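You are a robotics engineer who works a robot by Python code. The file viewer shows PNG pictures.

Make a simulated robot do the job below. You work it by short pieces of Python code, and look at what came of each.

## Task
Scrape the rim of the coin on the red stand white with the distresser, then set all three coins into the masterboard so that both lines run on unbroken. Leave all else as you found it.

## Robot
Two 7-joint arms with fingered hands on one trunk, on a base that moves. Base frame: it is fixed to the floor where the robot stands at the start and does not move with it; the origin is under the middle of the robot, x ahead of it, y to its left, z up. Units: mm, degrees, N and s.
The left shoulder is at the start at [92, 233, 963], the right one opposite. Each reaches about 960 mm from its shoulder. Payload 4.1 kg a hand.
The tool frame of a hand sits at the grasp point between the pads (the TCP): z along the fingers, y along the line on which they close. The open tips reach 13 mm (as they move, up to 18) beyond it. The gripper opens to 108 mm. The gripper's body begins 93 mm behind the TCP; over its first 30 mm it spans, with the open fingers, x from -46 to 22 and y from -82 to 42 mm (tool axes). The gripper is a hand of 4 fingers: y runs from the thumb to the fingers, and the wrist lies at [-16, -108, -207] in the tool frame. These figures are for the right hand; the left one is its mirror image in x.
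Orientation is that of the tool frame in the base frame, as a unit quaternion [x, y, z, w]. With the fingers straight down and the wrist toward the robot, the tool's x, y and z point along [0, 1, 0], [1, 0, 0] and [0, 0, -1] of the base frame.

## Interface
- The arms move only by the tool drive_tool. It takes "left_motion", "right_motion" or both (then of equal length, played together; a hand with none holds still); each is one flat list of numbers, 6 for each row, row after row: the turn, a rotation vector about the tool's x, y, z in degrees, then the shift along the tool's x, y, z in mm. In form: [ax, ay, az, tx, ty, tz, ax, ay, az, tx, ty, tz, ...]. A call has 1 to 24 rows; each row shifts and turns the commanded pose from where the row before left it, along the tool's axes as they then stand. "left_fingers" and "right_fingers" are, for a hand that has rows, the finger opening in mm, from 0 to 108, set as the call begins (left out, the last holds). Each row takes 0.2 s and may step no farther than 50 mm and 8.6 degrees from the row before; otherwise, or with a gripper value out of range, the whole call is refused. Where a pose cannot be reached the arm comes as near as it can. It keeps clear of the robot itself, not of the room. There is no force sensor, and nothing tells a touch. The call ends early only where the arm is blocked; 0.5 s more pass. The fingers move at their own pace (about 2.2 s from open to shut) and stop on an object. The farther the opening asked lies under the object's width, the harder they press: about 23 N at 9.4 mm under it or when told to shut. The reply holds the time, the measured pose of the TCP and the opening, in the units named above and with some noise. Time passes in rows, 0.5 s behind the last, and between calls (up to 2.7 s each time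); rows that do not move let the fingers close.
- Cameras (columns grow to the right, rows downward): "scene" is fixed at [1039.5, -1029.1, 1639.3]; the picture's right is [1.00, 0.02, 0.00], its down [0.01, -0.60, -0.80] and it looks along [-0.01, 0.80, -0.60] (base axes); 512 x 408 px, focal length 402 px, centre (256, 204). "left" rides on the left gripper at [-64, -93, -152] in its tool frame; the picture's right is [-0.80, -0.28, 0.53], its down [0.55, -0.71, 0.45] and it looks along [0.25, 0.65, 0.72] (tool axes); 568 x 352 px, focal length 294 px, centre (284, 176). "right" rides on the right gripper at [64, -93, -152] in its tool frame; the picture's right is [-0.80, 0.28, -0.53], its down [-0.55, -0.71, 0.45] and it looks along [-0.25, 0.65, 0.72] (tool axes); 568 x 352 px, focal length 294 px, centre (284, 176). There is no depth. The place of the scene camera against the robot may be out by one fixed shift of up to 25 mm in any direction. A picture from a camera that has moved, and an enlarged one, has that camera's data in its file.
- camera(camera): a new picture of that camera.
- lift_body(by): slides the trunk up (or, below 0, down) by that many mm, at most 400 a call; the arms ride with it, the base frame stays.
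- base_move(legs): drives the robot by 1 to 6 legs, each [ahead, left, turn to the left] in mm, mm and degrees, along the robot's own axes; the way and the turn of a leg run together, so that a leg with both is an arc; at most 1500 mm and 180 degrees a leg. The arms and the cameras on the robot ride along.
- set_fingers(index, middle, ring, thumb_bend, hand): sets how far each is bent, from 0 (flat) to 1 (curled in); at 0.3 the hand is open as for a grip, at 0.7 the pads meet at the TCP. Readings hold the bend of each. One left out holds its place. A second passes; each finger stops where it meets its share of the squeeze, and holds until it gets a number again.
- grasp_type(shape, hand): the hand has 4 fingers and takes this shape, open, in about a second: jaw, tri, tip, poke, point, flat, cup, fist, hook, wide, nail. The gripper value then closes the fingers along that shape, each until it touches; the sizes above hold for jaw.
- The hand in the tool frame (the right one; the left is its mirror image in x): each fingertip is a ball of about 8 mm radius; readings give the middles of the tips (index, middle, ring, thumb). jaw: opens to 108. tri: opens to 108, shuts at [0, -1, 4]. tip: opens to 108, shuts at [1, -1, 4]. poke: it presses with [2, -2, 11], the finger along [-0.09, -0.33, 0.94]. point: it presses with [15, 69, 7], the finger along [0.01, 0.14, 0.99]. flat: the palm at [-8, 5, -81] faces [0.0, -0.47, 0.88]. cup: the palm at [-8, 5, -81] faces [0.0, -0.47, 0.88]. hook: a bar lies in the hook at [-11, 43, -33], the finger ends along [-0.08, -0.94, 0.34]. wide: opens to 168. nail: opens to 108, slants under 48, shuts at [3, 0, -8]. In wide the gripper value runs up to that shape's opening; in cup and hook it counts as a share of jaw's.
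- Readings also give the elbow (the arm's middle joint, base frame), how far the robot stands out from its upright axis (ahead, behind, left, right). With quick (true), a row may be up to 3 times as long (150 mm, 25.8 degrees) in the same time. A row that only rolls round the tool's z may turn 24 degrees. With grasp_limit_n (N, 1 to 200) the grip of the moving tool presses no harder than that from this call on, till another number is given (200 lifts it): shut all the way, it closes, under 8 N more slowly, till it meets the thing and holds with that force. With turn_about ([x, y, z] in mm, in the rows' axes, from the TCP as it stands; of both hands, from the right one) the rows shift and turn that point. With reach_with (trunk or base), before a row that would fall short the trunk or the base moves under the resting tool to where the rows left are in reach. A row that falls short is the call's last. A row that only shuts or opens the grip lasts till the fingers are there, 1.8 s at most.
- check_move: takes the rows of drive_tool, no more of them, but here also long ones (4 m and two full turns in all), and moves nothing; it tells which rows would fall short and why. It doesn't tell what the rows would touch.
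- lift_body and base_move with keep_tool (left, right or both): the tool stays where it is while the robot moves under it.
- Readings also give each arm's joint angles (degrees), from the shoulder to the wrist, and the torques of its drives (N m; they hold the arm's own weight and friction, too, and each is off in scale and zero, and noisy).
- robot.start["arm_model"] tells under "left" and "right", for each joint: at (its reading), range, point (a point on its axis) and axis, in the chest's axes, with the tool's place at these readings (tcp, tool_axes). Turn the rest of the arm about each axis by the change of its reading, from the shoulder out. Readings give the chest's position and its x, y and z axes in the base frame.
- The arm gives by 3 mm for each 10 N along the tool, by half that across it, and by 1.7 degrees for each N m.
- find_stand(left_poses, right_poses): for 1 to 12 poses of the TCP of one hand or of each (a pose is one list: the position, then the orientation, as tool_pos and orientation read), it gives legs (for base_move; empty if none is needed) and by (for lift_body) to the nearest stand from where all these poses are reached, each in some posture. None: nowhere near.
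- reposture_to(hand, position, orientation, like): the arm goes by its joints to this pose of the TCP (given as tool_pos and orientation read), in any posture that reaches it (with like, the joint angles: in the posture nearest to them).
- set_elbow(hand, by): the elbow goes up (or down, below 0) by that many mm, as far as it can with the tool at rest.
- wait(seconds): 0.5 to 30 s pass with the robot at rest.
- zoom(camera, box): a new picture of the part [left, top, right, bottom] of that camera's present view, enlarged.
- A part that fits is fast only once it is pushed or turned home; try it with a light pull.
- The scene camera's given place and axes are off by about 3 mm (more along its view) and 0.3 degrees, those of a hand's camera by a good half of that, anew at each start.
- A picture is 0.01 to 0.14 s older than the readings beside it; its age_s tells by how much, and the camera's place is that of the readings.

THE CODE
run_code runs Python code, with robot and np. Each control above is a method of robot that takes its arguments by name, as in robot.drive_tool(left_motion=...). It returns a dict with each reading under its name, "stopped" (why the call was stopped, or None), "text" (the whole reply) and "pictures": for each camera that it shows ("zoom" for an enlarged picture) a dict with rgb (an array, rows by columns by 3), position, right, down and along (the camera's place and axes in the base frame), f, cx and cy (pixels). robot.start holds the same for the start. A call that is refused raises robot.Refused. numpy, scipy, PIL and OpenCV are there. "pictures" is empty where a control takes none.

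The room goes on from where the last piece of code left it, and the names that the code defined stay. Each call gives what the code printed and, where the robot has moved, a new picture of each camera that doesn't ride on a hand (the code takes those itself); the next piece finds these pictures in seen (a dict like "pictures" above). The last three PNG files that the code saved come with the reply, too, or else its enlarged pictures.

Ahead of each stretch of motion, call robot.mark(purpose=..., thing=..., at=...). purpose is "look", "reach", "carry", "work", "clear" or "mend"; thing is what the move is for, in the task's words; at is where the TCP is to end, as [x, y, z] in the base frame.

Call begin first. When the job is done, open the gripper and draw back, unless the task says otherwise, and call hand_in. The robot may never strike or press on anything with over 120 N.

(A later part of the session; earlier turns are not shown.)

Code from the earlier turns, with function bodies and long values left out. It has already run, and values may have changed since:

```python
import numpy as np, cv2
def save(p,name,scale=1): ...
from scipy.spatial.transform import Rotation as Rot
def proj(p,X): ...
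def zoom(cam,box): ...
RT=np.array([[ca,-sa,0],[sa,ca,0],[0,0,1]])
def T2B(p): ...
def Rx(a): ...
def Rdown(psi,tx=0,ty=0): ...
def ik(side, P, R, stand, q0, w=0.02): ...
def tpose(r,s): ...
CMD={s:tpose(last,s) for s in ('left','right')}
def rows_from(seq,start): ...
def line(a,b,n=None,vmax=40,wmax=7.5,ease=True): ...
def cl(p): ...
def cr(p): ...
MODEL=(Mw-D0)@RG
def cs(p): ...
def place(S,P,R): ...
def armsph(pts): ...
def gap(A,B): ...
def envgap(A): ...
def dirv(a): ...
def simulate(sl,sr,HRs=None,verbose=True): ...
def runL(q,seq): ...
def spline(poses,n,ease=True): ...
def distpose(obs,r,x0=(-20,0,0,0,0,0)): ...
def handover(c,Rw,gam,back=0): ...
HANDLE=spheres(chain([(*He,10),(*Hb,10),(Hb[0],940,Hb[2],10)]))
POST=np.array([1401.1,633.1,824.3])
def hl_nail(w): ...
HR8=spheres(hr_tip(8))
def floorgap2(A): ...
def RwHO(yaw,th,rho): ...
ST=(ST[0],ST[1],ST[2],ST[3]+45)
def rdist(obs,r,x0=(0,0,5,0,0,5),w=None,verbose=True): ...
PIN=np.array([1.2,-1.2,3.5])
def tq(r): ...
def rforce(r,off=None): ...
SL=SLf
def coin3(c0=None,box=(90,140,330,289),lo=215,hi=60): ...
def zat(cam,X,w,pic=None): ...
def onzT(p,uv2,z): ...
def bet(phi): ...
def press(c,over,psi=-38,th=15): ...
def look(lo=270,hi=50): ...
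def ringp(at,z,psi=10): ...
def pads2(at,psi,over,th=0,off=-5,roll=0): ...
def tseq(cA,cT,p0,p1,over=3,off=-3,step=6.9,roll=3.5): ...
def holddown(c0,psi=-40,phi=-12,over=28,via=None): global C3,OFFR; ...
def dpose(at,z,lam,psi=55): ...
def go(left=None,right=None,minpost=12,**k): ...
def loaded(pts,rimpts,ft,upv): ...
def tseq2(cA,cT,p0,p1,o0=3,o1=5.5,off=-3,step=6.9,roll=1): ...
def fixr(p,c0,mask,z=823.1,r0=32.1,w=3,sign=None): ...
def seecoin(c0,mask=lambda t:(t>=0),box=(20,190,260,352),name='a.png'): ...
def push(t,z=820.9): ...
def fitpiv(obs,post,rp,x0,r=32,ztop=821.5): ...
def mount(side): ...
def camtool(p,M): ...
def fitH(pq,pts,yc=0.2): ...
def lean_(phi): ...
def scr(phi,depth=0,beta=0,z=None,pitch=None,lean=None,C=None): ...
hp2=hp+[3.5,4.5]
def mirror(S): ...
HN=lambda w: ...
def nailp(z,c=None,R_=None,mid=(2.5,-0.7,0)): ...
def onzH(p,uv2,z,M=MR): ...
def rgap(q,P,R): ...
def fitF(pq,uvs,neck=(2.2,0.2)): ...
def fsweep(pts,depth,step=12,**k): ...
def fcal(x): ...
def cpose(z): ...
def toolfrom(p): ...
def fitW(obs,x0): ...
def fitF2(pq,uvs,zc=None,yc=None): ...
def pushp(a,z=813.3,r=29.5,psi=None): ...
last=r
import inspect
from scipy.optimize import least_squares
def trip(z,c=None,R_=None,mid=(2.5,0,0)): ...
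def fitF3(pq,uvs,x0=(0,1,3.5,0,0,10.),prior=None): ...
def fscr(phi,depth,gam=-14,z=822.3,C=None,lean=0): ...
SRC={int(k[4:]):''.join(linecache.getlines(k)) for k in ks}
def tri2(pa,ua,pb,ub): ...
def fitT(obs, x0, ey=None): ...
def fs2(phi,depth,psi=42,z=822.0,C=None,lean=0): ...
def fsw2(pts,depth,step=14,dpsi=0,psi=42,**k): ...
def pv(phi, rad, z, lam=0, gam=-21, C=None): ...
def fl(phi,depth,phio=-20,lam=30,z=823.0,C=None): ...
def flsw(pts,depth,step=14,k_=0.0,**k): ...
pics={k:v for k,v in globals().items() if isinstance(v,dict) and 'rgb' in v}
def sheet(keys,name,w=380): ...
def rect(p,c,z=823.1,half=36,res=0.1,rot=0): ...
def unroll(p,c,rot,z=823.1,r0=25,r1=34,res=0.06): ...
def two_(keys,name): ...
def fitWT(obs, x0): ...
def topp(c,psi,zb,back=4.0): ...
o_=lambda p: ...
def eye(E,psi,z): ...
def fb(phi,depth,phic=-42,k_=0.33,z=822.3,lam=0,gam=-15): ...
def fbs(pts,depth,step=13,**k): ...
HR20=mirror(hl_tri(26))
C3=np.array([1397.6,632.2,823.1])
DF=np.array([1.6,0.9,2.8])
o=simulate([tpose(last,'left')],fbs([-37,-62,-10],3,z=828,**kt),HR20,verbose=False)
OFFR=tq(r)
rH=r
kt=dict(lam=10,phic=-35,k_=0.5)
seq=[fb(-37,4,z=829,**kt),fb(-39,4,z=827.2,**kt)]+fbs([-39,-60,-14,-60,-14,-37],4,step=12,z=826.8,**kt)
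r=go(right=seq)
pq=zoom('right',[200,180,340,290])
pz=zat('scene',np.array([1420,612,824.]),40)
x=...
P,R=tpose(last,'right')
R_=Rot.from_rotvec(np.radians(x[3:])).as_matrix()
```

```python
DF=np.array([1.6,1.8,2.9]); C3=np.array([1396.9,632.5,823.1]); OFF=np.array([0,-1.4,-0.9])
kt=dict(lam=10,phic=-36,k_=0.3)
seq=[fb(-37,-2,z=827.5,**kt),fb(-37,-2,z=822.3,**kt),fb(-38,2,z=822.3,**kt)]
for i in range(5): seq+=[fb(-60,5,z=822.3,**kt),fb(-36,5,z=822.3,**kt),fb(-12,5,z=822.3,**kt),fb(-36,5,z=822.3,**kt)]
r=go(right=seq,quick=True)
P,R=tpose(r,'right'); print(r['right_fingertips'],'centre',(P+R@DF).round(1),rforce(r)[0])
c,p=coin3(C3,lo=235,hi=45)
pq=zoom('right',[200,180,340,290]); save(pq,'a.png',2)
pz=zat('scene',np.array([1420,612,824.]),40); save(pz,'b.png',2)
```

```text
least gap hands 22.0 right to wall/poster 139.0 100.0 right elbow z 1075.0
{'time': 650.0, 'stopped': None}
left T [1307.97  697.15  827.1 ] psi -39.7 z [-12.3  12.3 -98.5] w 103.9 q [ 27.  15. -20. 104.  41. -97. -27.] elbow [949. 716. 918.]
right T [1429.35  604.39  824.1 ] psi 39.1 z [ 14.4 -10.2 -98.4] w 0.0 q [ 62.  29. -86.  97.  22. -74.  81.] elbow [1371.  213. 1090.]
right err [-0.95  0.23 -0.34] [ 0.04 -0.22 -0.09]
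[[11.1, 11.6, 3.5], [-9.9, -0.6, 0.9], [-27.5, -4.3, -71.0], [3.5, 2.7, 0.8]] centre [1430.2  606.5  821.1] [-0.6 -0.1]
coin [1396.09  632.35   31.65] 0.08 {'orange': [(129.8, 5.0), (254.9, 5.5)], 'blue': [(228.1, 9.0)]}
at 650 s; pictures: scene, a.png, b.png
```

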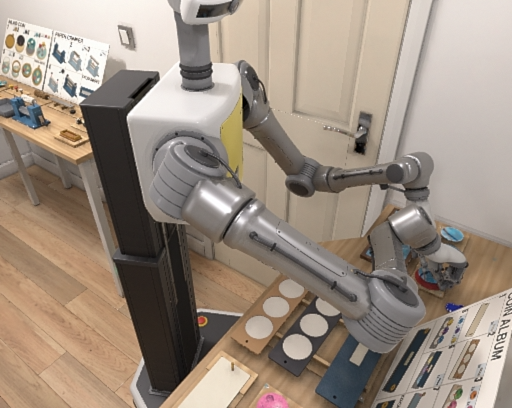

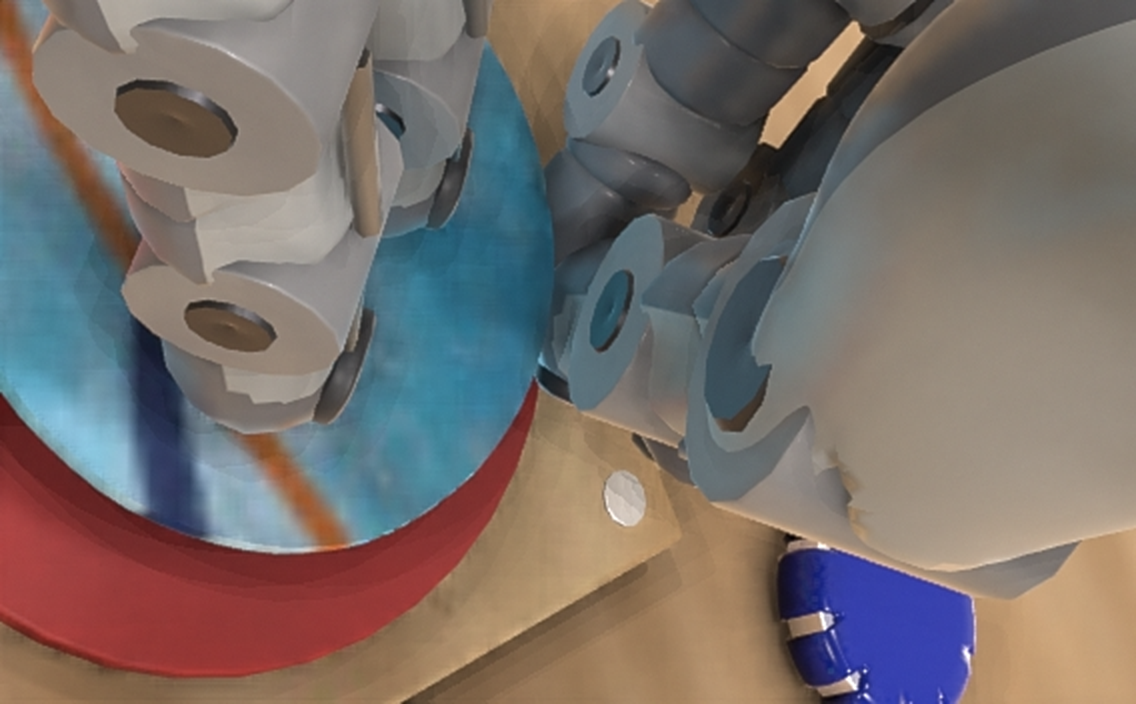

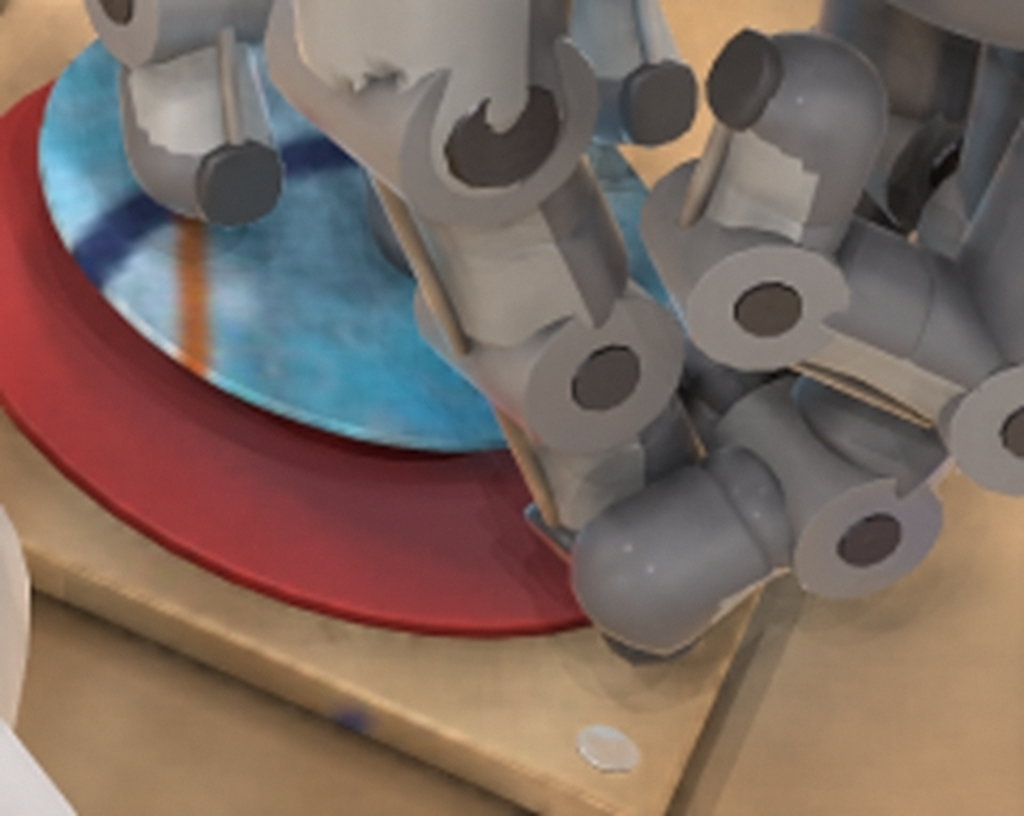

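```python
def redprof(p,z=807.5):
    c=np.array(POST[:2]); th=np.radians(np.arange(0,360,0.5)); rs=np.arange(36,46,0.03)
    X=np.stack([c[0]+np.outer(np.cos(th),rs),c[1]+np.outer(np.sin(th),rs),np.full((len(th),len(rs)),z)],-1)
    uv=proj(p,(RT@X.reshape(-1,3).T).T).reshape(len(th),len(rs),2).astype(np.float32)
    im=cv2.remap(p['rgb'].astype(np.float32),uv[...,0]-0.5,uv[...,1]-0.5,cv2.INTER_LINEAR)
    red=(im[...,0]-im[...,1])/(im.sum(-1)+1); red=cv2.GaussianBlur(red,(0,0),sigmaX=4,sigmaY=0.1)
    g=-np.gradient(red,axis=1); k=g.argmax(1)
    ok=(red[:,:40].mean(1)>0.28)&(red[:,-30:].mean(1)<0.2)&(red[:,-30:].mean(1)>0.04)&(im[:,-1].sum(-1)>60)
    return th[ok],rs[k][ok]
def phase(p):
    th,r_=redprof(p)
    if len(th)<80: return None
    A=np.c_[np.ones_like(th),np.cos(th),np.sin(th),np.cos(2*th),np.sin(2*th)]; e=r_-A@np.linalg.lstsq(A,r_,rcond=None)[0]
    m=np.abs(e)<0.5; th,e=th[m],e[m]
    S={n:(e*np.exp(1j*n*th)).mean()*2 for n in range(16,66)}; n=max(S,key=lambda n:abs(S[n]))
    return len(th),n,round(abs(S[n]),3),{m:(round(abs(S[m]),3),round(np.degrees(np.angle(S[m]))/m%(360/m),1)) for m in (24,28,32)}
pnow=zoom('right',[130,200,300,300])
for k,cf in [('zl7',cl),('zl8',cl),('zl10',cl),('zl12',cl),('zr3',cr),('zr7',cr),('zr10',cr),('z3',cr),('zn',cr),('p_before',cr),('pz3',cl)]:
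    print(k,phase(cf(pics[k])))
print('now',phase(cr(pnow)))
pz=zat('scene',np.array([1475,560,805.]),50); save(pz,'b.png',2)
pq=zoom('right',[270,240,380,340]); save(pq,'a.png',2)
```

```text
zl7 (196, 40, np.float64(0.051), {24: (np.float64(0.003), np.float64(12.1)), 28: (np.float64(0.003), np.float64(2.1)), 32: (np.float64(0.006), np.float64(5.0))})
zl8 (393, 41, np.float64(0.039), {24: (np.float64(0.002), np.float64(4.2)), 28: (np.float64(0.002), np.float64(6.5)), 32: (np.float64(0.004), np.float64(9.2))})
zl10 (331, 41, np.float64(0.042), {24: (np.float64(0.005), np.float64(5.1)), 28: (np.float64(0.005), np.float64(0.2)), 32: (np.float64(0.008), np.float64(0.7))})
zl12 (340, 41, np.float64(0.036), {24: (np.float64(0.015), np.float64(12.8)), 28: (np.float64(0.011), np.float64(5.9)), 32: (np.float64(0.009), np.float64(2.2))})
zr3 (435, 41, np.float64(0.04), {24: (np.float64(0.005), np.float64(1.4)), 28: (np.float64(0.006), np.float64(7.3)), 32: (np.float64(0.003), np.float64(11.1))})
zr7 (317, 44, np.float64(0.028), {24: (np.float64(0.002), np.float64(14.2)), 28: (np.float64(0.007), np.float64(7.7)), 32: (np.float64(0.003), np.float64(7.3))})
zr10 (314, 44, np.float64(0.036), {24: (np.float64(0.002), np.float64(12.1)), 28: (np.float64(0.008), np.float64(7.3)), 32: (np.float64(0.003), np.float64(8.3))})
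z3 None
zn None
p_before (327, 40, np.float64(0.042), {24: (np.float64(0.005), np.float64(0.5)), 28: (np.float64(0.004), np.float64(11.3)), 32: (np.float64(0.004), np.float64(2.5))})
pz3 (441, 43, np.float64(0.031), {24: (np.float64(0.008), np.float64(14.5)), 28: (np.float64(0.017), np.float64(8.1)), 32: (np.float64(0.004), np.float64(8.6))})
now (274, 41, np.float64(0.036), {24: (np.float64(0.003), np.float64(5.1)), 28: (np.float64(0.004), np.float64(2.7)), 32: (np.float64(0.002), np.float64(2.0))})
at 650 s; pictures: b.png, a.png
```

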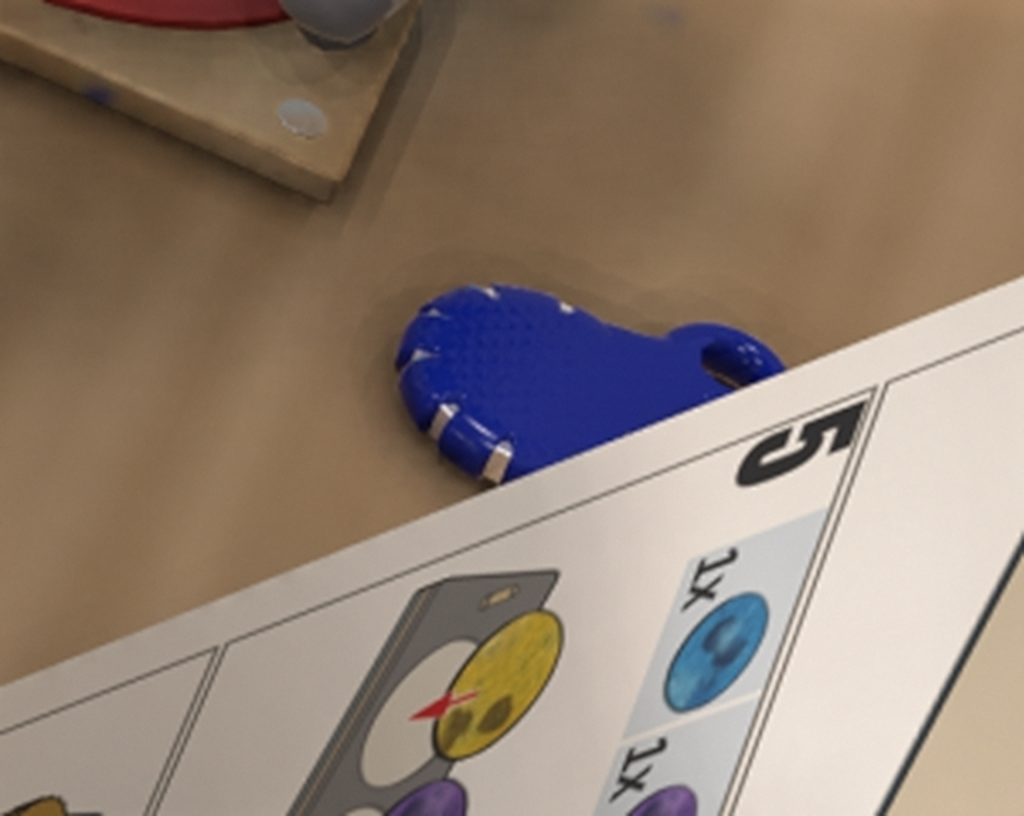

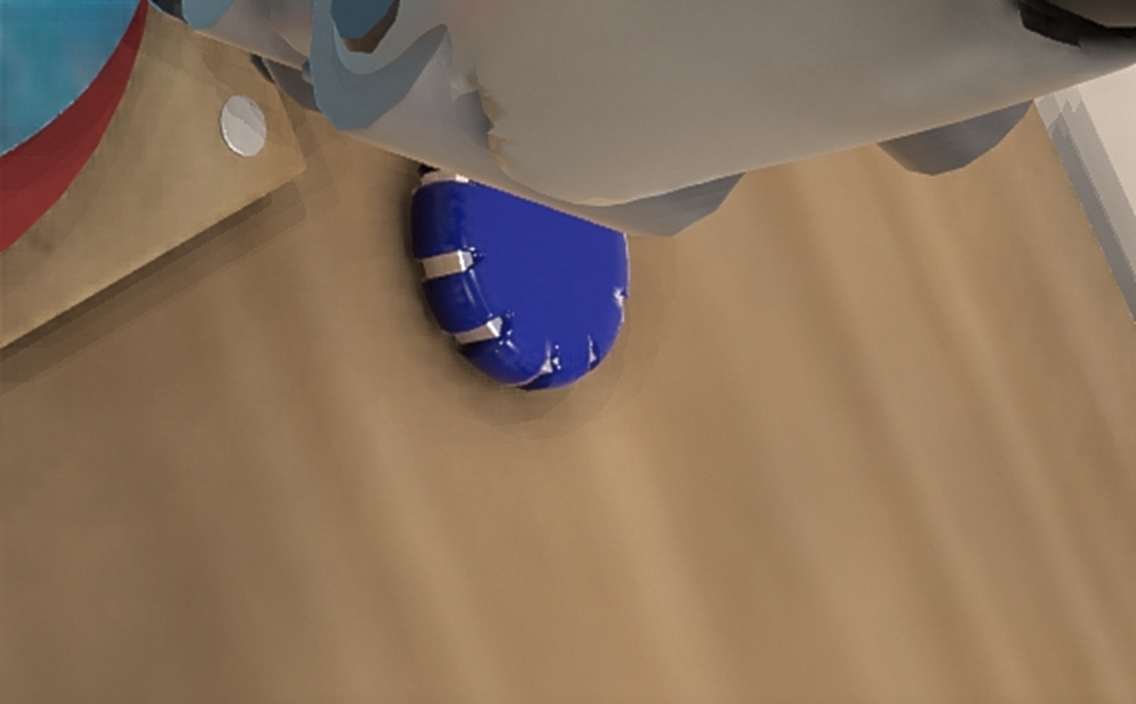

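```python
from scipy.ndimage import gaussian_filter1d
def finger(p):
    th,r_=redprof(p); e=np.full(720,np.nan); e[np.round(np.degrees(th)*2).astype(int)%720]=r_
    m=~np.isnan(e); f=np.where(m,e,0); sm=gaussian_filter1d(f,9,mode='wrap')/np.maximum(gaussian_filter1d(m*1.,9,mode='wrap'),1e-6)
    d=np.where(m,e-sm,np.nan); d[np.abs(d)>0.25]=np.nan; d[gaussian_filter1d(m*1.,9,mode='wrap')<0.9]=np.nan; return d
F={k:finger(cf(pics[k])) for k,cf in [('zl8',cl),('zl12',cl),('zr3',cr),('zr10',cr),('p_before',cr),('pz3',cl)]}; F['now']=finger(cr(pnow))
def xc(a,b):
    o=[]
    for s in range(720):
        bb=np.roll(b,-s); m=~np.isnan(a)&~np.isnan(bb); o.append(np.corrcoef(a[m],bb[m])[0,1] if m.sum()>110 else 0)
    o=np.array(o); k=o.argmax(); return k/2,o[k].round(2),'at 0:',o[[719,0,1]].max().round(2)
for k in F: print(k,xc(F['zr3'],F[k]))
```

```text
zl8 (np.float64(207.5), np.float64(0.61), 'at 0:', np.float64(-0.3))
zl12 (np.float64(42.0), np.float64(0.59), 'at 0:', np.float64(0.19))
zr3 (np.float64(0.0), np.float64(1.0), 'at 0:', np.float64(1.0))
zr10 (np.float64(325.0), np.float64(0.4), 'at 0:', np.float64(0.27))
p_before (np.float64(289.5), np.float64(0.7), 'at 0:', np.float64(0.26))
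pz3 (np.float64(314.5), np.float64(0.41), 'at 0:', np.float64(0.22))
now (np.float64(324.0), np.float64(0.68), 'at 0:', np.float64(0.52))
at 650 s; pictures: none, as the robot has not moved
```

```python
pz=zat('scene',np.array([1415,650,823.]),26); save(pz,'a.png',2)
for i in (128,131,148,186,187,188): print('###',i); print(SRC[i][:700])
```

```text
### 128
C3=np.array([1398.4,617.7,822.5]); POST[2]=822.5; TIPL=np.array([-14.9,67.3,0.3])
dC=POST-C3; at0=C3+4*dC/np.linalg.norm(dC)
### 131
C3=np.array([1400.6,633.3,822.7]); DCR=np.array([3.1,0.3,2.7])
    robot.mark(purpose='reach',thing='rim of the coin on the red st
### 148
    p_=zoom('right',[120,160,320,300]); print(edgefit(cr(p_),POST,823.1,32,w=4,sign=blue,mask=lambda t:((t>195))|
### 186
up0=flat((1404,619),836,0,TH); up1=hold(-30,-6); dn=hold(-30,10)
sl=line(CMD['left'],up0,n=1)+line(up0,up1,n=5)+line(up1,dn,n=3)
pre=scr(-25,-8,z=824); sr=[CMD['right']]*2+spline([CMD['right'],scr(-35,-35,z=835),pre,scr(-25,-3)],7)
o=simulate(sl,sr,HR20)
print(runL(np.array(last['left_joint angles']),sl)[-1])

### 187
up1=hold(-20,-6); dn=hold(-20,10)
sl=line(CMD['left'],up0,n=1)+line(up0,up1,n=4)+line(up1,dn,n=3)
sr=[CMD['right']]*1+spline([CMD['right'],scr(-35,-35,z=835),pre,scr(-25,-3)],7)
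robot.mark(purpose='reach',thing='rim of the coin on the red stand',at=list(T2B(sr[-1][0])))
r=go(left=sl,right=sr,grasp_limit_n=200); print(tipsL(r),r['left_bend'],r['left_joint torques'],r['right_fingertips'])
OFFR=tq(r)
pl,pr=cams(); save(pl,'l.png',2); save(pr,'r.png',2)
c,res_,p=coinpose(); print(c,res_); save(p,'a.png',2)

### 188
p1=zoom('right',[235,212,305,256]); save(p1,'r.png',2)
p2=zoom('left',[185,58,255,102]); save(p2,'l.png',2)
P,R=tpose(last,'right'); n_=P+R@NOTCH; print(n_, np.linalg.norm(n_[:2]-c[:2]))
for p_ in (p1,p2): print(proj(cr(p_) if p_ is p1 else cl(p_),np.array(T2B(n_)))*2)
print(inspect.getsource(distpose)); print(inspect.getsource(rdist))
at 650 s; pictures: a.png
```

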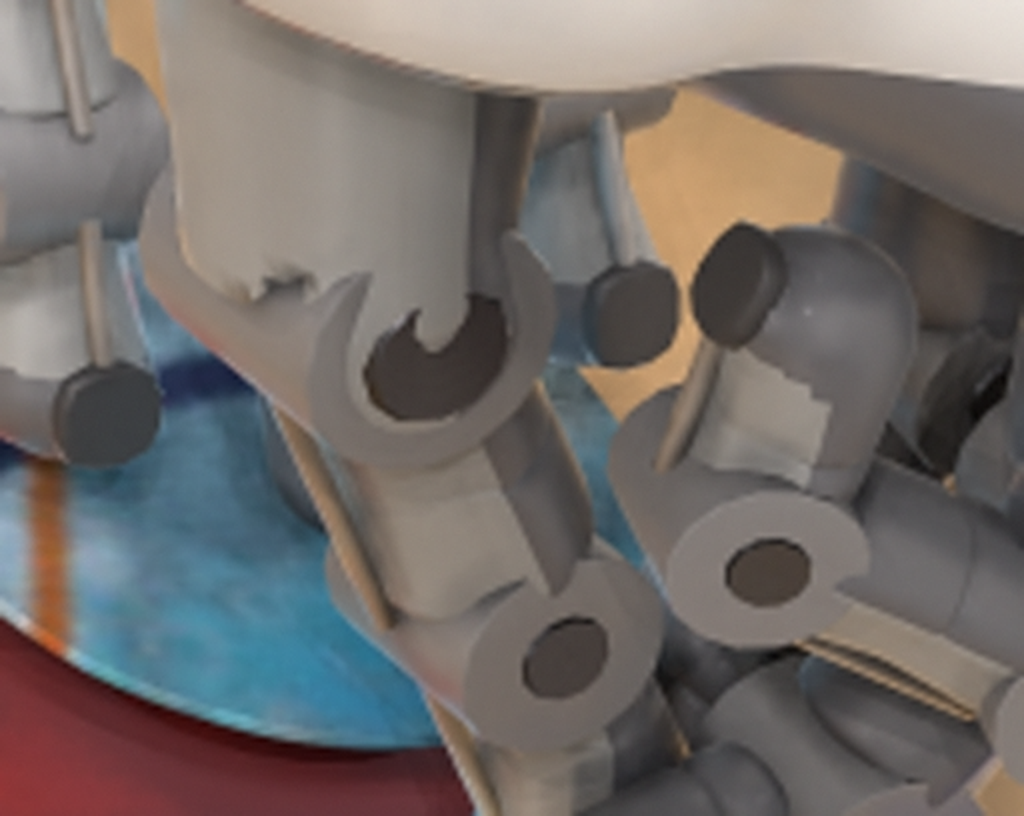

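```python
pz=zat('scene',np.array([1475,560,805.]),50); ps_=cs(pz)
Bs=np.array([onzT(ps_,e,806.4) for e in [(566,307),(487,292),(432,314),(420,354),(447,411),(502,450)]])
s=least_squares(lambda c:np.linalg.norm(Bs[:,:2]-c[:2],axis=1)-13.1,[1478,567]); e_=onzT(ps_,(738,362),805.5)
print(s.x.round(1),s.fun.round(1),np.degrees(np.arctan2(*(Bs[:,:2]-s.x).T[::-1])).round(),np.degrees(np.arctan2(*(e_[:2]-s.x)[::-1])).round(1),np.linalg.norm(e_[:2]-s.x))
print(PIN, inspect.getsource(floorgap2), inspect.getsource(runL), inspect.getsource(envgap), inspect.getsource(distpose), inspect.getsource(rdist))
print(MODEL.round(1))
DC=np.array([-19.0,0,-4.]); Rd=np.eye(3)
HOR=RwHO(25,25,32); hl,hr=handover((1338,690,958),HOR,5); print(hl[0],hl[1].round(2),hr[0],hr[1].round(2))
```

```text
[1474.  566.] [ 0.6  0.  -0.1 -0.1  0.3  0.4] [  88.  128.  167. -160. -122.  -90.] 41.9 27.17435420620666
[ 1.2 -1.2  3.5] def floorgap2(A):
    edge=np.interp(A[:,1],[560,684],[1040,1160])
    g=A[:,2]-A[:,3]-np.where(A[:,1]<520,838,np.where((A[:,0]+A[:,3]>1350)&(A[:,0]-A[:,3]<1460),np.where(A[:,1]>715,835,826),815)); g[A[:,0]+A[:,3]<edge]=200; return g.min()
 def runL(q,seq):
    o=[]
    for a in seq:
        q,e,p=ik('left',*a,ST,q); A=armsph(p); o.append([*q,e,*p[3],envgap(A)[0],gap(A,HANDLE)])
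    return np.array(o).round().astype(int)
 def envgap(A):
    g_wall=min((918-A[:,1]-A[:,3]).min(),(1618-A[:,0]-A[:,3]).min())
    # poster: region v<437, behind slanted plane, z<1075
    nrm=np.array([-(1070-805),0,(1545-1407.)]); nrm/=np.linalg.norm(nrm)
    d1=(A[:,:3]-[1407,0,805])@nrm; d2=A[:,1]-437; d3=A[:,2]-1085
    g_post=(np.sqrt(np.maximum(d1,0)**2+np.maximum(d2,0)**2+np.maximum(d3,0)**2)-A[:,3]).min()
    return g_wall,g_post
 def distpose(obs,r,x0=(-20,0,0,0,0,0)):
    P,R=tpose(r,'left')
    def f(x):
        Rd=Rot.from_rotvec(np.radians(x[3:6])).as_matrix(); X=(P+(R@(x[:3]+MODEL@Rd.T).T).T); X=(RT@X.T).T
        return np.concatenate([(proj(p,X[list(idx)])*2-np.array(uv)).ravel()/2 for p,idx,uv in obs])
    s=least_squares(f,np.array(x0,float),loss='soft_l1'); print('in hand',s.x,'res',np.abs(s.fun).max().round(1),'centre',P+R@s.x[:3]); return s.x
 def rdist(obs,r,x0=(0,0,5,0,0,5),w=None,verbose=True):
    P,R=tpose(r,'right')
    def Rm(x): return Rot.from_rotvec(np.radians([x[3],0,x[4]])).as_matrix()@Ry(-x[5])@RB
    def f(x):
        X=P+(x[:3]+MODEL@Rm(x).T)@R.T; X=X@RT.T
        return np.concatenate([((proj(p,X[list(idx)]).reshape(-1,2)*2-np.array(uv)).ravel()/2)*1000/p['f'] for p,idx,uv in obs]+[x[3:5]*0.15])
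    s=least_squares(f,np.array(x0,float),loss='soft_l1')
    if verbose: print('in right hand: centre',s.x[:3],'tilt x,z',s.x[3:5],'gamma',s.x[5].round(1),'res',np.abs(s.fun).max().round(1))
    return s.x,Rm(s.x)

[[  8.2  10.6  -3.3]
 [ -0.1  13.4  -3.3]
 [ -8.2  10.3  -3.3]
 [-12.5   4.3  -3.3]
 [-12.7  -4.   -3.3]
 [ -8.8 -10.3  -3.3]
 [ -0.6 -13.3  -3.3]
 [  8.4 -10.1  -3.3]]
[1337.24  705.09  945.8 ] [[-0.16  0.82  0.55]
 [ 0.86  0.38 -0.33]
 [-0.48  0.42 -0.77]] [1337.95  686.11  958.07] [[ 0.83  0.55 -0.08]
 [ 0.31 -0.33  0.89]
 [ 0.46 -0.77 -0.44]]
at 650 s; pictures: 1246_zoom.png
```

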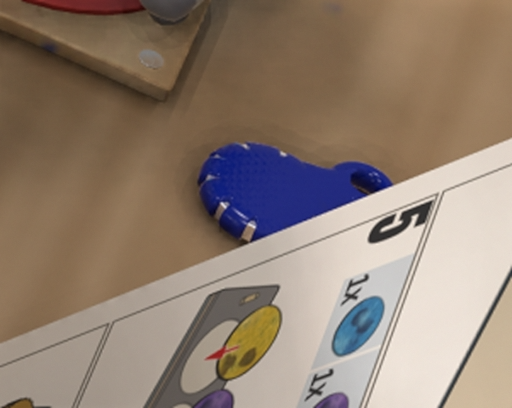

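```python
DCEN=np.array([1474.0,566.0,806]); DA=38.7
pkL=(DCEN+18.6*dirv(DA)+[0,0,-5.0],Rdown(DA-90)); print(pkL[0])
SLflat=SL.copy(); SL=hl_nail(26)
qL0=np.array(last['left_joint angles']); qR0=np.array(last['right_joint angles'])
print(runL(qL0,line(CMD['left'],(pkL[0]+[0,0,45],pkL[1]),n=6)+[pkL]))
for c in ((1338,690,958),(1370,660,950),(1390,640,945),(1360,640,950)):
  for yaw in (25,10,-5):
    hl,hr=handover(c,RwHO(yaw,25,32),5); park=handover(c,RwHO(yaw,25,32),5,back=130)[1]
    qL,eL,pL=ik('left',*hl,ST,qL0); qR,eR,pR=ik('right',*hr,ST,qR0)
    A=np.vstack([place(hl_nail(7),*hl),armsph(pL)]); B=np.vstack([place(HR8,*hr),armsph(pR)])
    qP,eP,pP=ik('right',*park,ST,qR0); Bp_=np.vstack([place(HR8,*park),armsph(pP)])
    qK,eK,pK=ik('left',*pkL,ST,qL0); Ak=np.vstack([place(SL,*pkL),armsph(pK)])
    print(c,yaw,'gap',gap(A,B).round(),'err',round(eL+eR+eP,1),'Lelbow',pL[3].round(),round(gap(armsph(pL),HANDLE)),'Relbow',pR[3].round(),'poster',np.round(envgap(B)[1]),np.round(envgap(Bp_)[1]),'floor',floorgap2(A).round(),'park vs pick',gap(Ak,Bp_).round(),qR.round())
```

```text
[1488.52  577.63  801.  ]
[[  31   13  -23   98   40  -98  -27    0  976  714  924  119  113]
 [  34   11  -23   93   41  -95  -29    0 1000  704  933  132  124]
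 [  38    8  -23   87   43  -91  -31    0 1027  692  947  147  132]
 [  42    6  -23   80   45  -87  -34    0 1055  679  964  162  139]
 [  46    3  -23   73   47  -83  -37    0 1079  667  983  142  149]
 [  50    1  -23   68   48  -80  -39    0 1096  657  998  123  159]
 [  48    1  -24   62   48  -75  -43    0 1092  650  991  123  166]]
(1338, 690, 958) 25 gap 2.0 err 0.0 Lelbow [930. 541. 869.] 91 Relbow [1228.  258.  931.] poster 158.0 124.0 floor 116.0 park vs pick 32.0 [ 36.   5. -41. 110.  17. -96. 153.]
(1338, 690, 958) 10 gap 2.0 err 3.0 Lelbow [930. 610. 872.] 70 Relbow [1181.  291.  918.] poster 193.0 140.0 floor 116.0 park vs pick 28.0 [  33.   -3.  -42.  107.    2. -101.  161.]
(1338, 690, 958) -5 gap 2.0 err 3.0 Lelbow [942. 665. 889.] 58 Relbow [1153.  320.  920.] poster 209.0 208.0 floor 116.0 park vs pick 17.0 [  32.   -9.  -43.  102.  -10. -105.  172.]
(1370, 660, 950) 25 gap 2.0 err 0.0 Lelbow [943. 520. 876.] 133 Relbow [1246.  224.  932.] poster 138.0 85.0 floor 53.0 park vs pick 53.0 [ 35.  10. -39. 112.  21. -93. 151.]
(1370, 660, 950) 10 gap 2.0 err 0.0 Lelbow [946. 590. 876.] 112 Relbow [1197.  263.  914.] poster 149.0 127.0 floor 100.0 park vs pick 56.0 [  32.    1.  -39.  110.    5. -100.  158.]
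(1370, 660, 950) -5 gap 2.0 err 0.0 Lelbow [960. 647. 891.] 96 Relbow [1166.  294.  912.] poster 165.0 167.0 floor 97.0 park vs pick 46.0 [  31.   -5.  -40.  105.   -8. -104.  169.]
(1390, 640, 945) 25 gap 2.0 err 0.0 Lelbow [951. 506. 881.] 160 Relbow [1257.  202.  935.] poster 110.0 62.0 floor 46.0 park vs pick 71.0 [ 34.  14. -38. 112.  24. -91. 150.]
(1390, 640, 945) 10 gap 2.0 err 0.0 Lelbow [956. 578. 879.] 139 Relbow [1206.  243.  912.] poster 121.0 102.0 floor 92.0 park vs pick 68.0 [ 31.   4. -37. 111.   7. -98. 157.]
(1390, 640, 945) -5 gap 2.0 err 0.0 Lelbow [971. 636. 894.] 120 Relbow [1174.  277.  908.] poster 137.0 142.0 floor 92.0 park vs pick 67.0 [  30.   -3.  -38.  107.   -6. -103.  167.]
(1360, 640, 950) 25 gap 2.0 err 0.0 Lelbow [934. 499. 875.] 143 Relbow [1237.  211.  922.] poster 128.0 91.0 floor 63.0 park vs pick 71.0 [ 32.  11. -39. 116.  21. -95. 151.]
(1360, 640, 950) 10 gap 2.0 err 0.0 Lelbow [938. 572. 872.] 117 Relbow [1184.  252.  903.] poster 141.0 130.0 floor 103.0 park vs pick 76.0 [  29.    1.  -39.  114.    4. -102.  157.]
(1360, 640, 950) -5 gap 2.0 err 0.7 Lelbow [952. 632. 884.] 105 Relbow [1153.  284.  902.] poster 158.0 170.0 floor 101.0 park vs pick 65.0 [  28.   -5.  -40.  109.  -10. -106.  167.]
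at 650 s; pictures: none, as the robot has not moved
```

```python
HOc=np.array([1370,660,950.]); HYAW=18
park=handover(HOc,RwHO(HYAW,25,32),5,back=125)[1]; print(park[0])
SL=SLflat; HR20=HR8
P0,R0=CMD['right']
sr=spline([CMD['right'],(P0+np.array([14,-14,12]),R0),(np.array([1440,560,900.]),Rot.from_rotvec(0.3*Rot.from_matrix(park[1]@R0.T).as_rotvec()).as_matrix()@R0),park],22)
sl=line(CMD['left'],press(hp2,13,-40),n=6,ease=False)+line(press(hp2,13,-40),press(hp2,4,-40),n=7,ease=False)+line(press(hp2,4,-40),press(hp2,-4,-40),n=6,ease=False)+line(press(hp2,-4,-40),press(hp2,-30,-40),n=3)
o=simulate(sl,sr,HR20)
print(robot.check_move(left_motion=rows_from(sl,CMD['left']),right_motion=rows_from(sr,CMD['right']))['text'])
```

```text
[1366.2   544.04 1005.27]
hands, Lwall, Lposter, Rwall, Rposter, eL, eR, Lelbow v,z, Relbow z, q6L, q6R
[[  42  110  178  134  101    0    0  720  919 1095 -100  -73]
 [  50  111  177  131  100    0    0  721  919 1098 -100  -74]
 [  57  111  177  128   99    0    0  721  920 1098 -100  -75]
 [  63  111  177  125   95    0    0  721  921 1098 -100  -76]
 [  68  112  177  123   91    0    0  721  921 1097 -101  -77]
 [  74  112  177  121   81    0    0  721  922 1096 -101  -78]
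 [  79  112  177  120   72    0    0  721  922 1093 -101  -80]
 [  83  112  176  120   62    0    0  722  922 1090 -101  -81]
 [  88  112  176  120   53    0    0  722  923 1086 -101  -82]
 [  92  112  176  122   46    0    0  722  923 1080 -101  -83]
 [  96  113  176  124   41    0    0  722  923 1074 -102  -85]
 [  99  113  176  128   39    0    0  722  924 1067 -102  -86]
 [ 102  113  176  133   42    0    0  722  924 1059 -102  -88]
 [ 104  113  176  140   49    0    0  722  925 1050 -102  -89]
 [ 105  113  176  148   55    0    0  722  925 1040 -102  -91]
 [ 105  113  176  158   62    0    0  722  925 1030 -102  -92]
 [ 106  113  176  168   70    0    0  723  926 1020 -103  -94]
 [ 106  113  176  179   76    0    0  723  926 1010 -103  -95]
 [ 107  114  176  189   84    0    0  723  926 1001 -103  -96]
 [ 105  114  177  200   92    0    0  724  928  992 -104  -98]
 [ 101  114  178  209   99    0    0  725  931  984 -105  -99]
 [  98  114  179  216  106    0    0  727  934  978 -106 -100]]
every row is in reach
left fingertips at the last pose, as now bent (base frame): [[1490.0, -275.0, 869.0], [1517.0, -276.0, 861.0], [1537.0, -262.0, 868.0], [1476.0, -229.0, 885.0]]
right fingertips at the last pose, as now bent (base frame): [[1447.0, -331.0, 1000.0], [1427.0, -319.0, 1001.0], [1374.0, -363.0, 1028.0], [1438.0, -325.0, 1005.0]]
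at 650 s; pictures: scene
```

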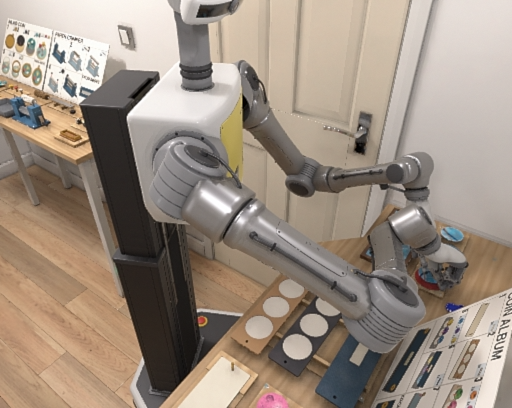

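```python
robot.mark(purpose='mend',thing='distresser',at=list(T2B(park[0])))
r=go(left=sl,right=sr,rf=24,grasp_limit_n=200)
pz=zat('scene',np.array([1400,632,822.]),44); save(pz,'a.png',2)
pl=robot.camera(camera='left')['pictures']['left']; save(pl,'b.png',2)
```

```text
least gap hands 42.0 right to wall/poster 120.0 39.0 right elbow z 978.0
left elbow at end [982 727 934] least gap to wall/handle 110 95 ik err 0
{'time': 655.5, 'stopped': None}
left T [1308.75  694.78  870.8 ] psi -39.7 z [-19.7  16.6 -96.6] w 103.9 q [  33.   19.  -23.  106.   46. -104.  -19.] elbow [974. 747. 942.]
right T [1365.01  546.7  1005.1 ] psi -38.2 z [  2.6  89.3 -44.8] w 24.4 q [  37.   29.  -42.  134.   31. -102.  170.] elbow [1307.  125.  973.]
left err [-1.61 -2.45  1.44] [ 0.05 -0.1   0.26]
right err [-1.18  2.66 -0.17] [-0.44 -0.09  0.07]
at 656 s; pictures: scene, a.png, b.png
```

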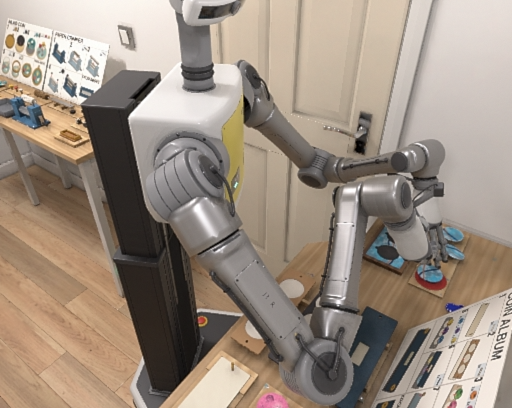

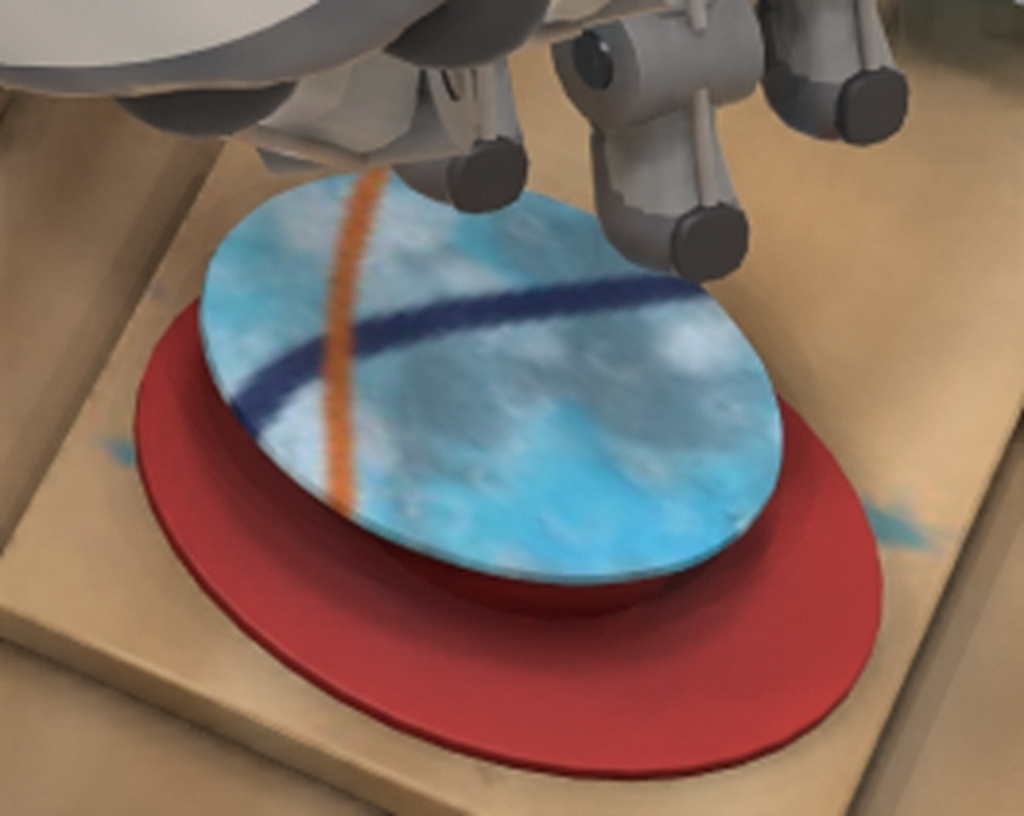

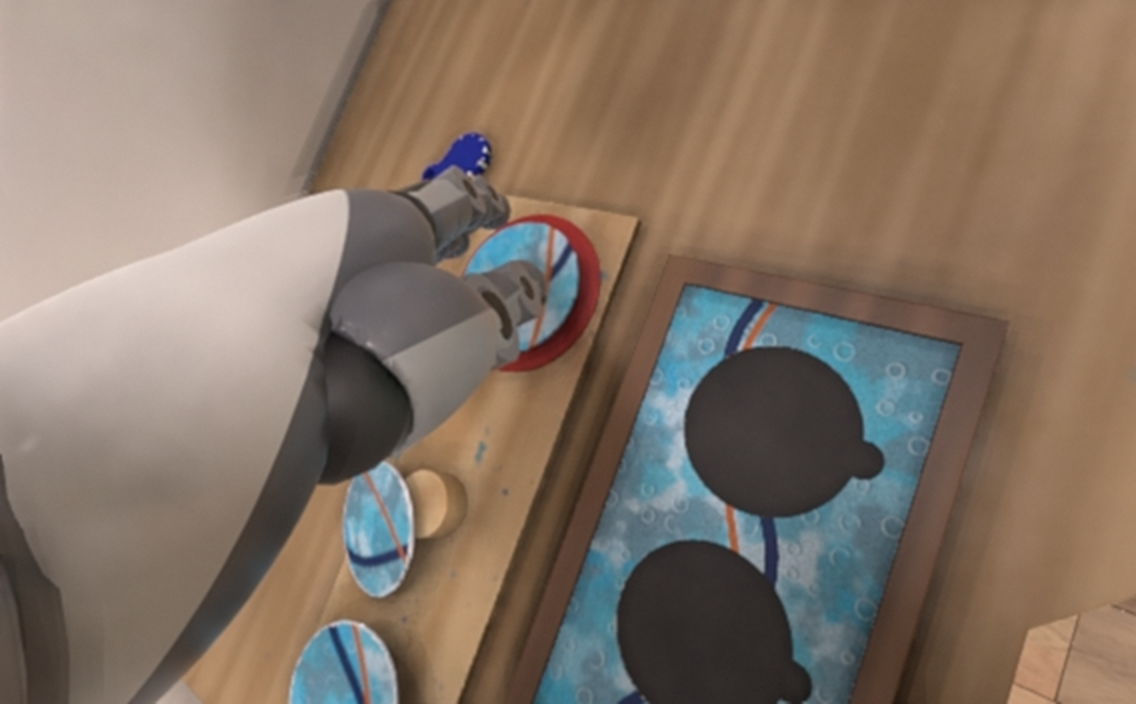

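```python
r=robot.grasp_type(shape='nail',hand='left'); last=r
SL=hl_nail(60)
hov=(pkL[0]+np.array([0,0,24.]),pkL[1])
sl=spline([CMD['left'],(np.array([1420,622,872.]),Rdown(-47)@Rx(5)),(hov[0]+[-4,3,14],hov[1]),hov],9)
o=simulate(sl,[CMD['right']],HR8,verbose=False); print(o[:,0].round())
robot.mark(purpose='reach',thing='distresser',at=list(T2B(pkL[0])))
r=go(left=sl,lf=26); print(r['left_fingertips'])
zl=zoom('left',[240,190,370,290]); save(zl,'a.png',2)
```

```text
[88. 76. 64. 58. 58. 53. 39. 37. 40.]
left elbow at end [1092  666  998] least gap to wall/handle 116 84 ik err 0
{'time': 658.8, 'stopped': None}
left T [1485.87  577.59  827.4 ] psi -50.8 z [  -0.4   -0.1 -100. ] w 25.3 q [ 52.  11. -39.  70.  61. -70. -32.] elbow [1086.  707. 1015.]
right T [1365.3   546.29 1005.  ] psi -38.0 z [  2.2  89.4 -44.8] w 24.4 q [  37.   29.  -42.  134.   31. -102.  170.] elbow [1307.  125.  973.]
left err [-2.64 -0.04  2.4 ] [-0.04  0.25  0.5 ]
[[-1.9, 20.1, -7.9], [9.9, -3.8, -51.3], [26.3, -7.5, -60.2], [0.3, -20.2, -8.9]]
at 659 s; pictures: scene, a.png
```

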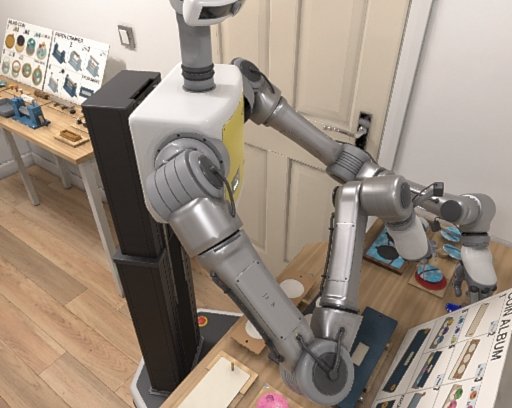

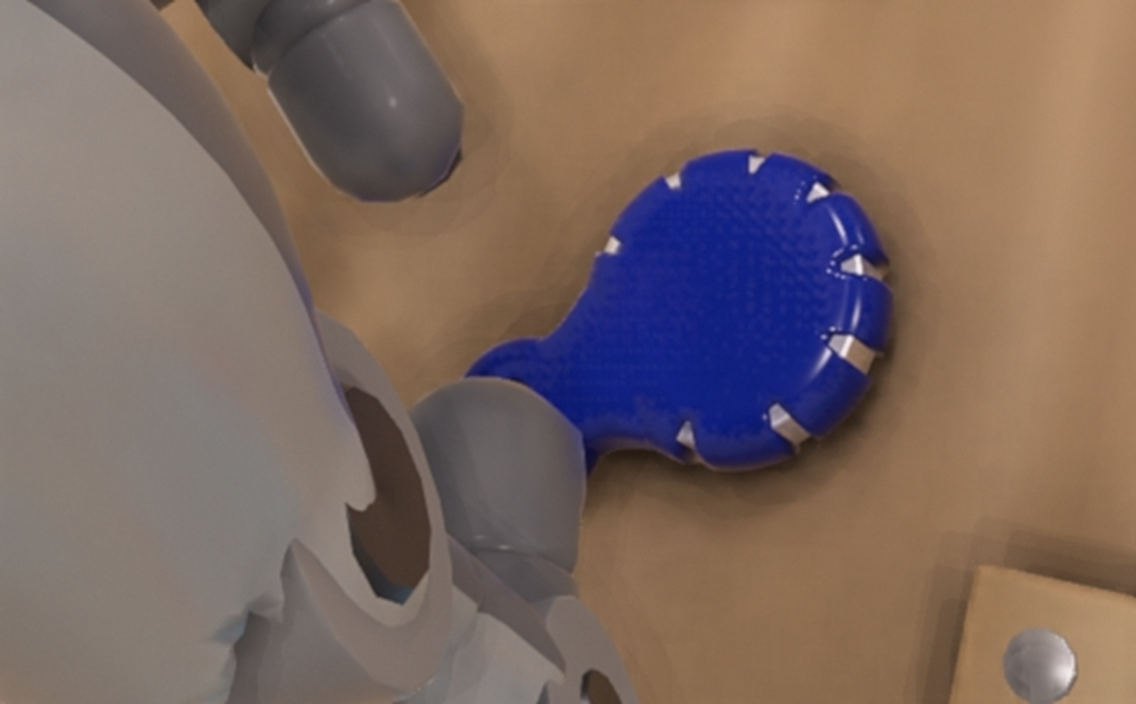

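```python
uv=[(611,245),(675,180),(757,163),(818,191),(853,265),(842,344),(779,416),(686,434)]
q=np.array([onzT(cl(zl),u_,806.4) for u_ in uv]); s1=least_squares(lambda x:np.linalg.norm(q[:,:2]-x[:2],axis=1)-x[2],[1474,566,13]); print(s1.x)
an=np.unwrap(np.degrees(np.arctan2(q[:,1]-s1.x[1],q[:,0]-s1.x[0])),period=360); DA=(an.mean()+180)%360; print(an,DA, onzT(cl(zl),(978,568),806))
P,R=tpose(last,'left'); err=P-CMD['left'][0]
neck=np.r_[s1.x[:2],0]+19.0*dirv(DA); Rk=Rdown(DA-90-0.4)
tgt=neck-Rk@np.array([-1.5,0,0]); tgt[2]=799.3; g=(tgt-np.array([err[0]*0.7,err[1]*0.7,0.8]),Rk); print(g[0])
r=go(left=line(CMD['left'],g,n=4)); P,R=tpose(r,'left'); print('neck in hand',(R.T@(neck-P))[:2].round(1),r['left_fingertips'])
zl=zoom('left',[240,170,370,270]); save(zl,'a.png',2)
```

```text
[1475.02  568.01   13.21]
[ -14.15  -53.64  -92.02 -123.37 -159.67 -191.81 -229.47 -270.11] 38.22144119536358 [1446.31  587.11  806.  ]
[1492.98  580.71  798.5 ]
left elbow at end [1097  695 1018] least gap to wall/handle 117 113 ik err 0
{'time': 659.9, 'stopped': None}
left T [1491.66  580.11  801.1 ] psi -51.8 z [   0.     0.3 -100. ] w 26.5 q [ 52.   9. -40.  64.  62. -67. -37.] elbow [1092.  698. 1014.]
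right T [1365.21  546.23 1005.1 ] psi -38.0 z [  2.2  89.4 -44.8] w 24.4 q [  37.   29.  -42.  134.   31. -102.  170.] elbow [1307.  125.  973.]
left err [-1.32 -0.6   2.6 ] [ 0.16 -0.02  0.34]
neck in hand [-3.2  0.8] [[-1.9, 20.1, -7.9], [9.9, -3.8, -51.3], [27.4, -7.9, -59.8], [-0.7, -20.6, -8.9]]
at 660 s; pictures: scene, a.png
```

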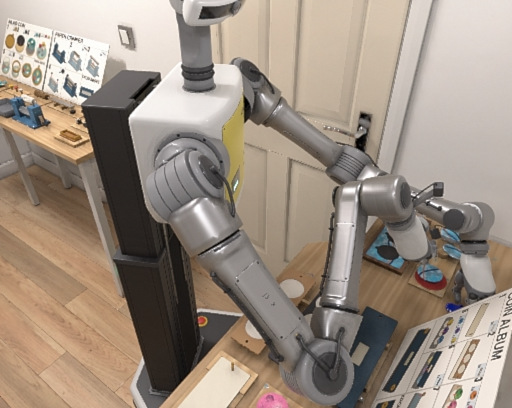

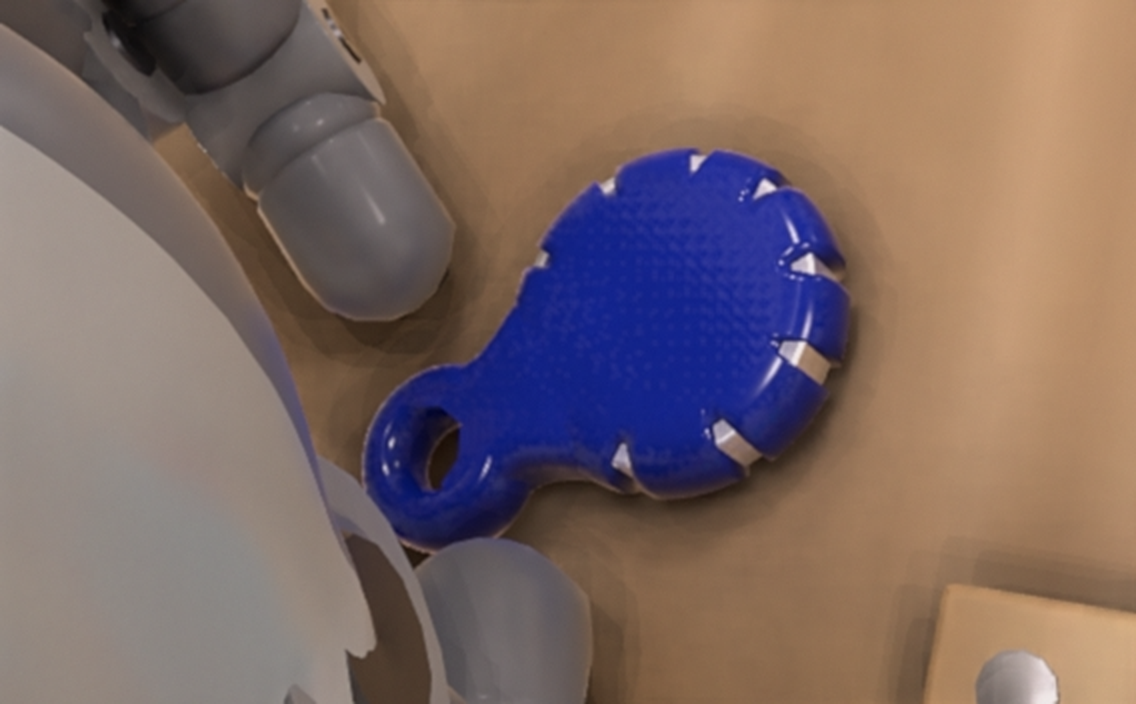

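```python
uv=[(541,260),(608,186),(697,162),(765,187),(806,264),(793,350),(724,431),(623,458)]
q=np.array([onzT(cl(zl),u_,806.4) for u_ in uv]); s1=least_squares(lambda x:np.linalg.norm(q[:,:2]-x[:2],axis=1)-x[2],[1474,566,13]); print(s1.x)
P,R=tpose(last,'left'); neck=np.r_[s1.x[:2],0]+19.0*dirv(DA); dn_=(R.T@(neck-P))[:2]; print(dn_)
P0,R0=CMD['left']; g=(P0+R0@np.array([dn_[0]+1.6,dn_[1]*0.7,0.5]),R0)
r=go(left=[g],quiet=True)
r=go(left=[g],lf=0,grasp_limit_n=5); print(r['left_fingertips'],r['left_gripper_width'])
robot.mark(purpose='carry',thing='distresser',at=list(T2B(HOc)))
r=go(left=[(g[0]+[0,0,dz_],R0) for dz_ in (6,14,22)],grasp_limit_n=6); print(r['left_fingertips'],r['left_gripper_width'])
zl=zoom('left',[240,170,370,270]); save(zl,'a.png',2)
```

```text
[1473.66  566.86   13.07]
[-5.    0.83]
left err [-0.93  0.73  2.1 ] [ 0.2  -0.28  0.23]
{'time': 662.3, 'stopped': None}
left T [1489.83  578.37  799.8 ] psi -51.9 z [   0.3    0.2 -100. ] w 8.4 q [ 52.   9. -40.  65.  61. -67. -37.] elbow [1088.  698. 1010.]
right T [1365.08  546.26 1005.1 ] psi -38.0 z [  2.2  89.4 -44.8] w 24.4 q [  37.   29.  -42.  134.   31. -102.  170.] elbow [1307.  125.  973.]
left err [-0.82  0.2   1.8 ] [ 0.14 -0.18  0.23]
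[[-3.0, 12.9, -8.2], [8.4, -4.3, -55.3], [26.8, -7.3, -65.9], [-1.9, -10.6, -8.9]] 8.4
left elbow at end [1095  702 1019] least gap to wall/handle 119 115 ik err 0
{'time': 663.4, 'stopped': None}
left T [1490.6   578.66  821.  ] psi -51.9 z [   0.2    0.4 -100. ] w 7.0 q [ 52.  10. -39.  68.  61. -69. -35.] elbow [1088.  704. 1018.]
right T [1365.38  546.35 1005.  ] psi -38.0 z [  2.2  89.4 -44.8] w 24.4 q [  37.   29.  -42.  134.   31. -102.  170.] elbow [1307.  125.  973.]
left err [-0.04  0.49  1.  ] [ 0.23 -0.12  0.23]
[[-2.2, 12.8, -7.6], [8.7, -3.2, -60.0], [27.3, -5.3, -67.8], [-2.2, -10.1, -8.7]] 7.0
at 663 s; pictures: scene, a.png
```

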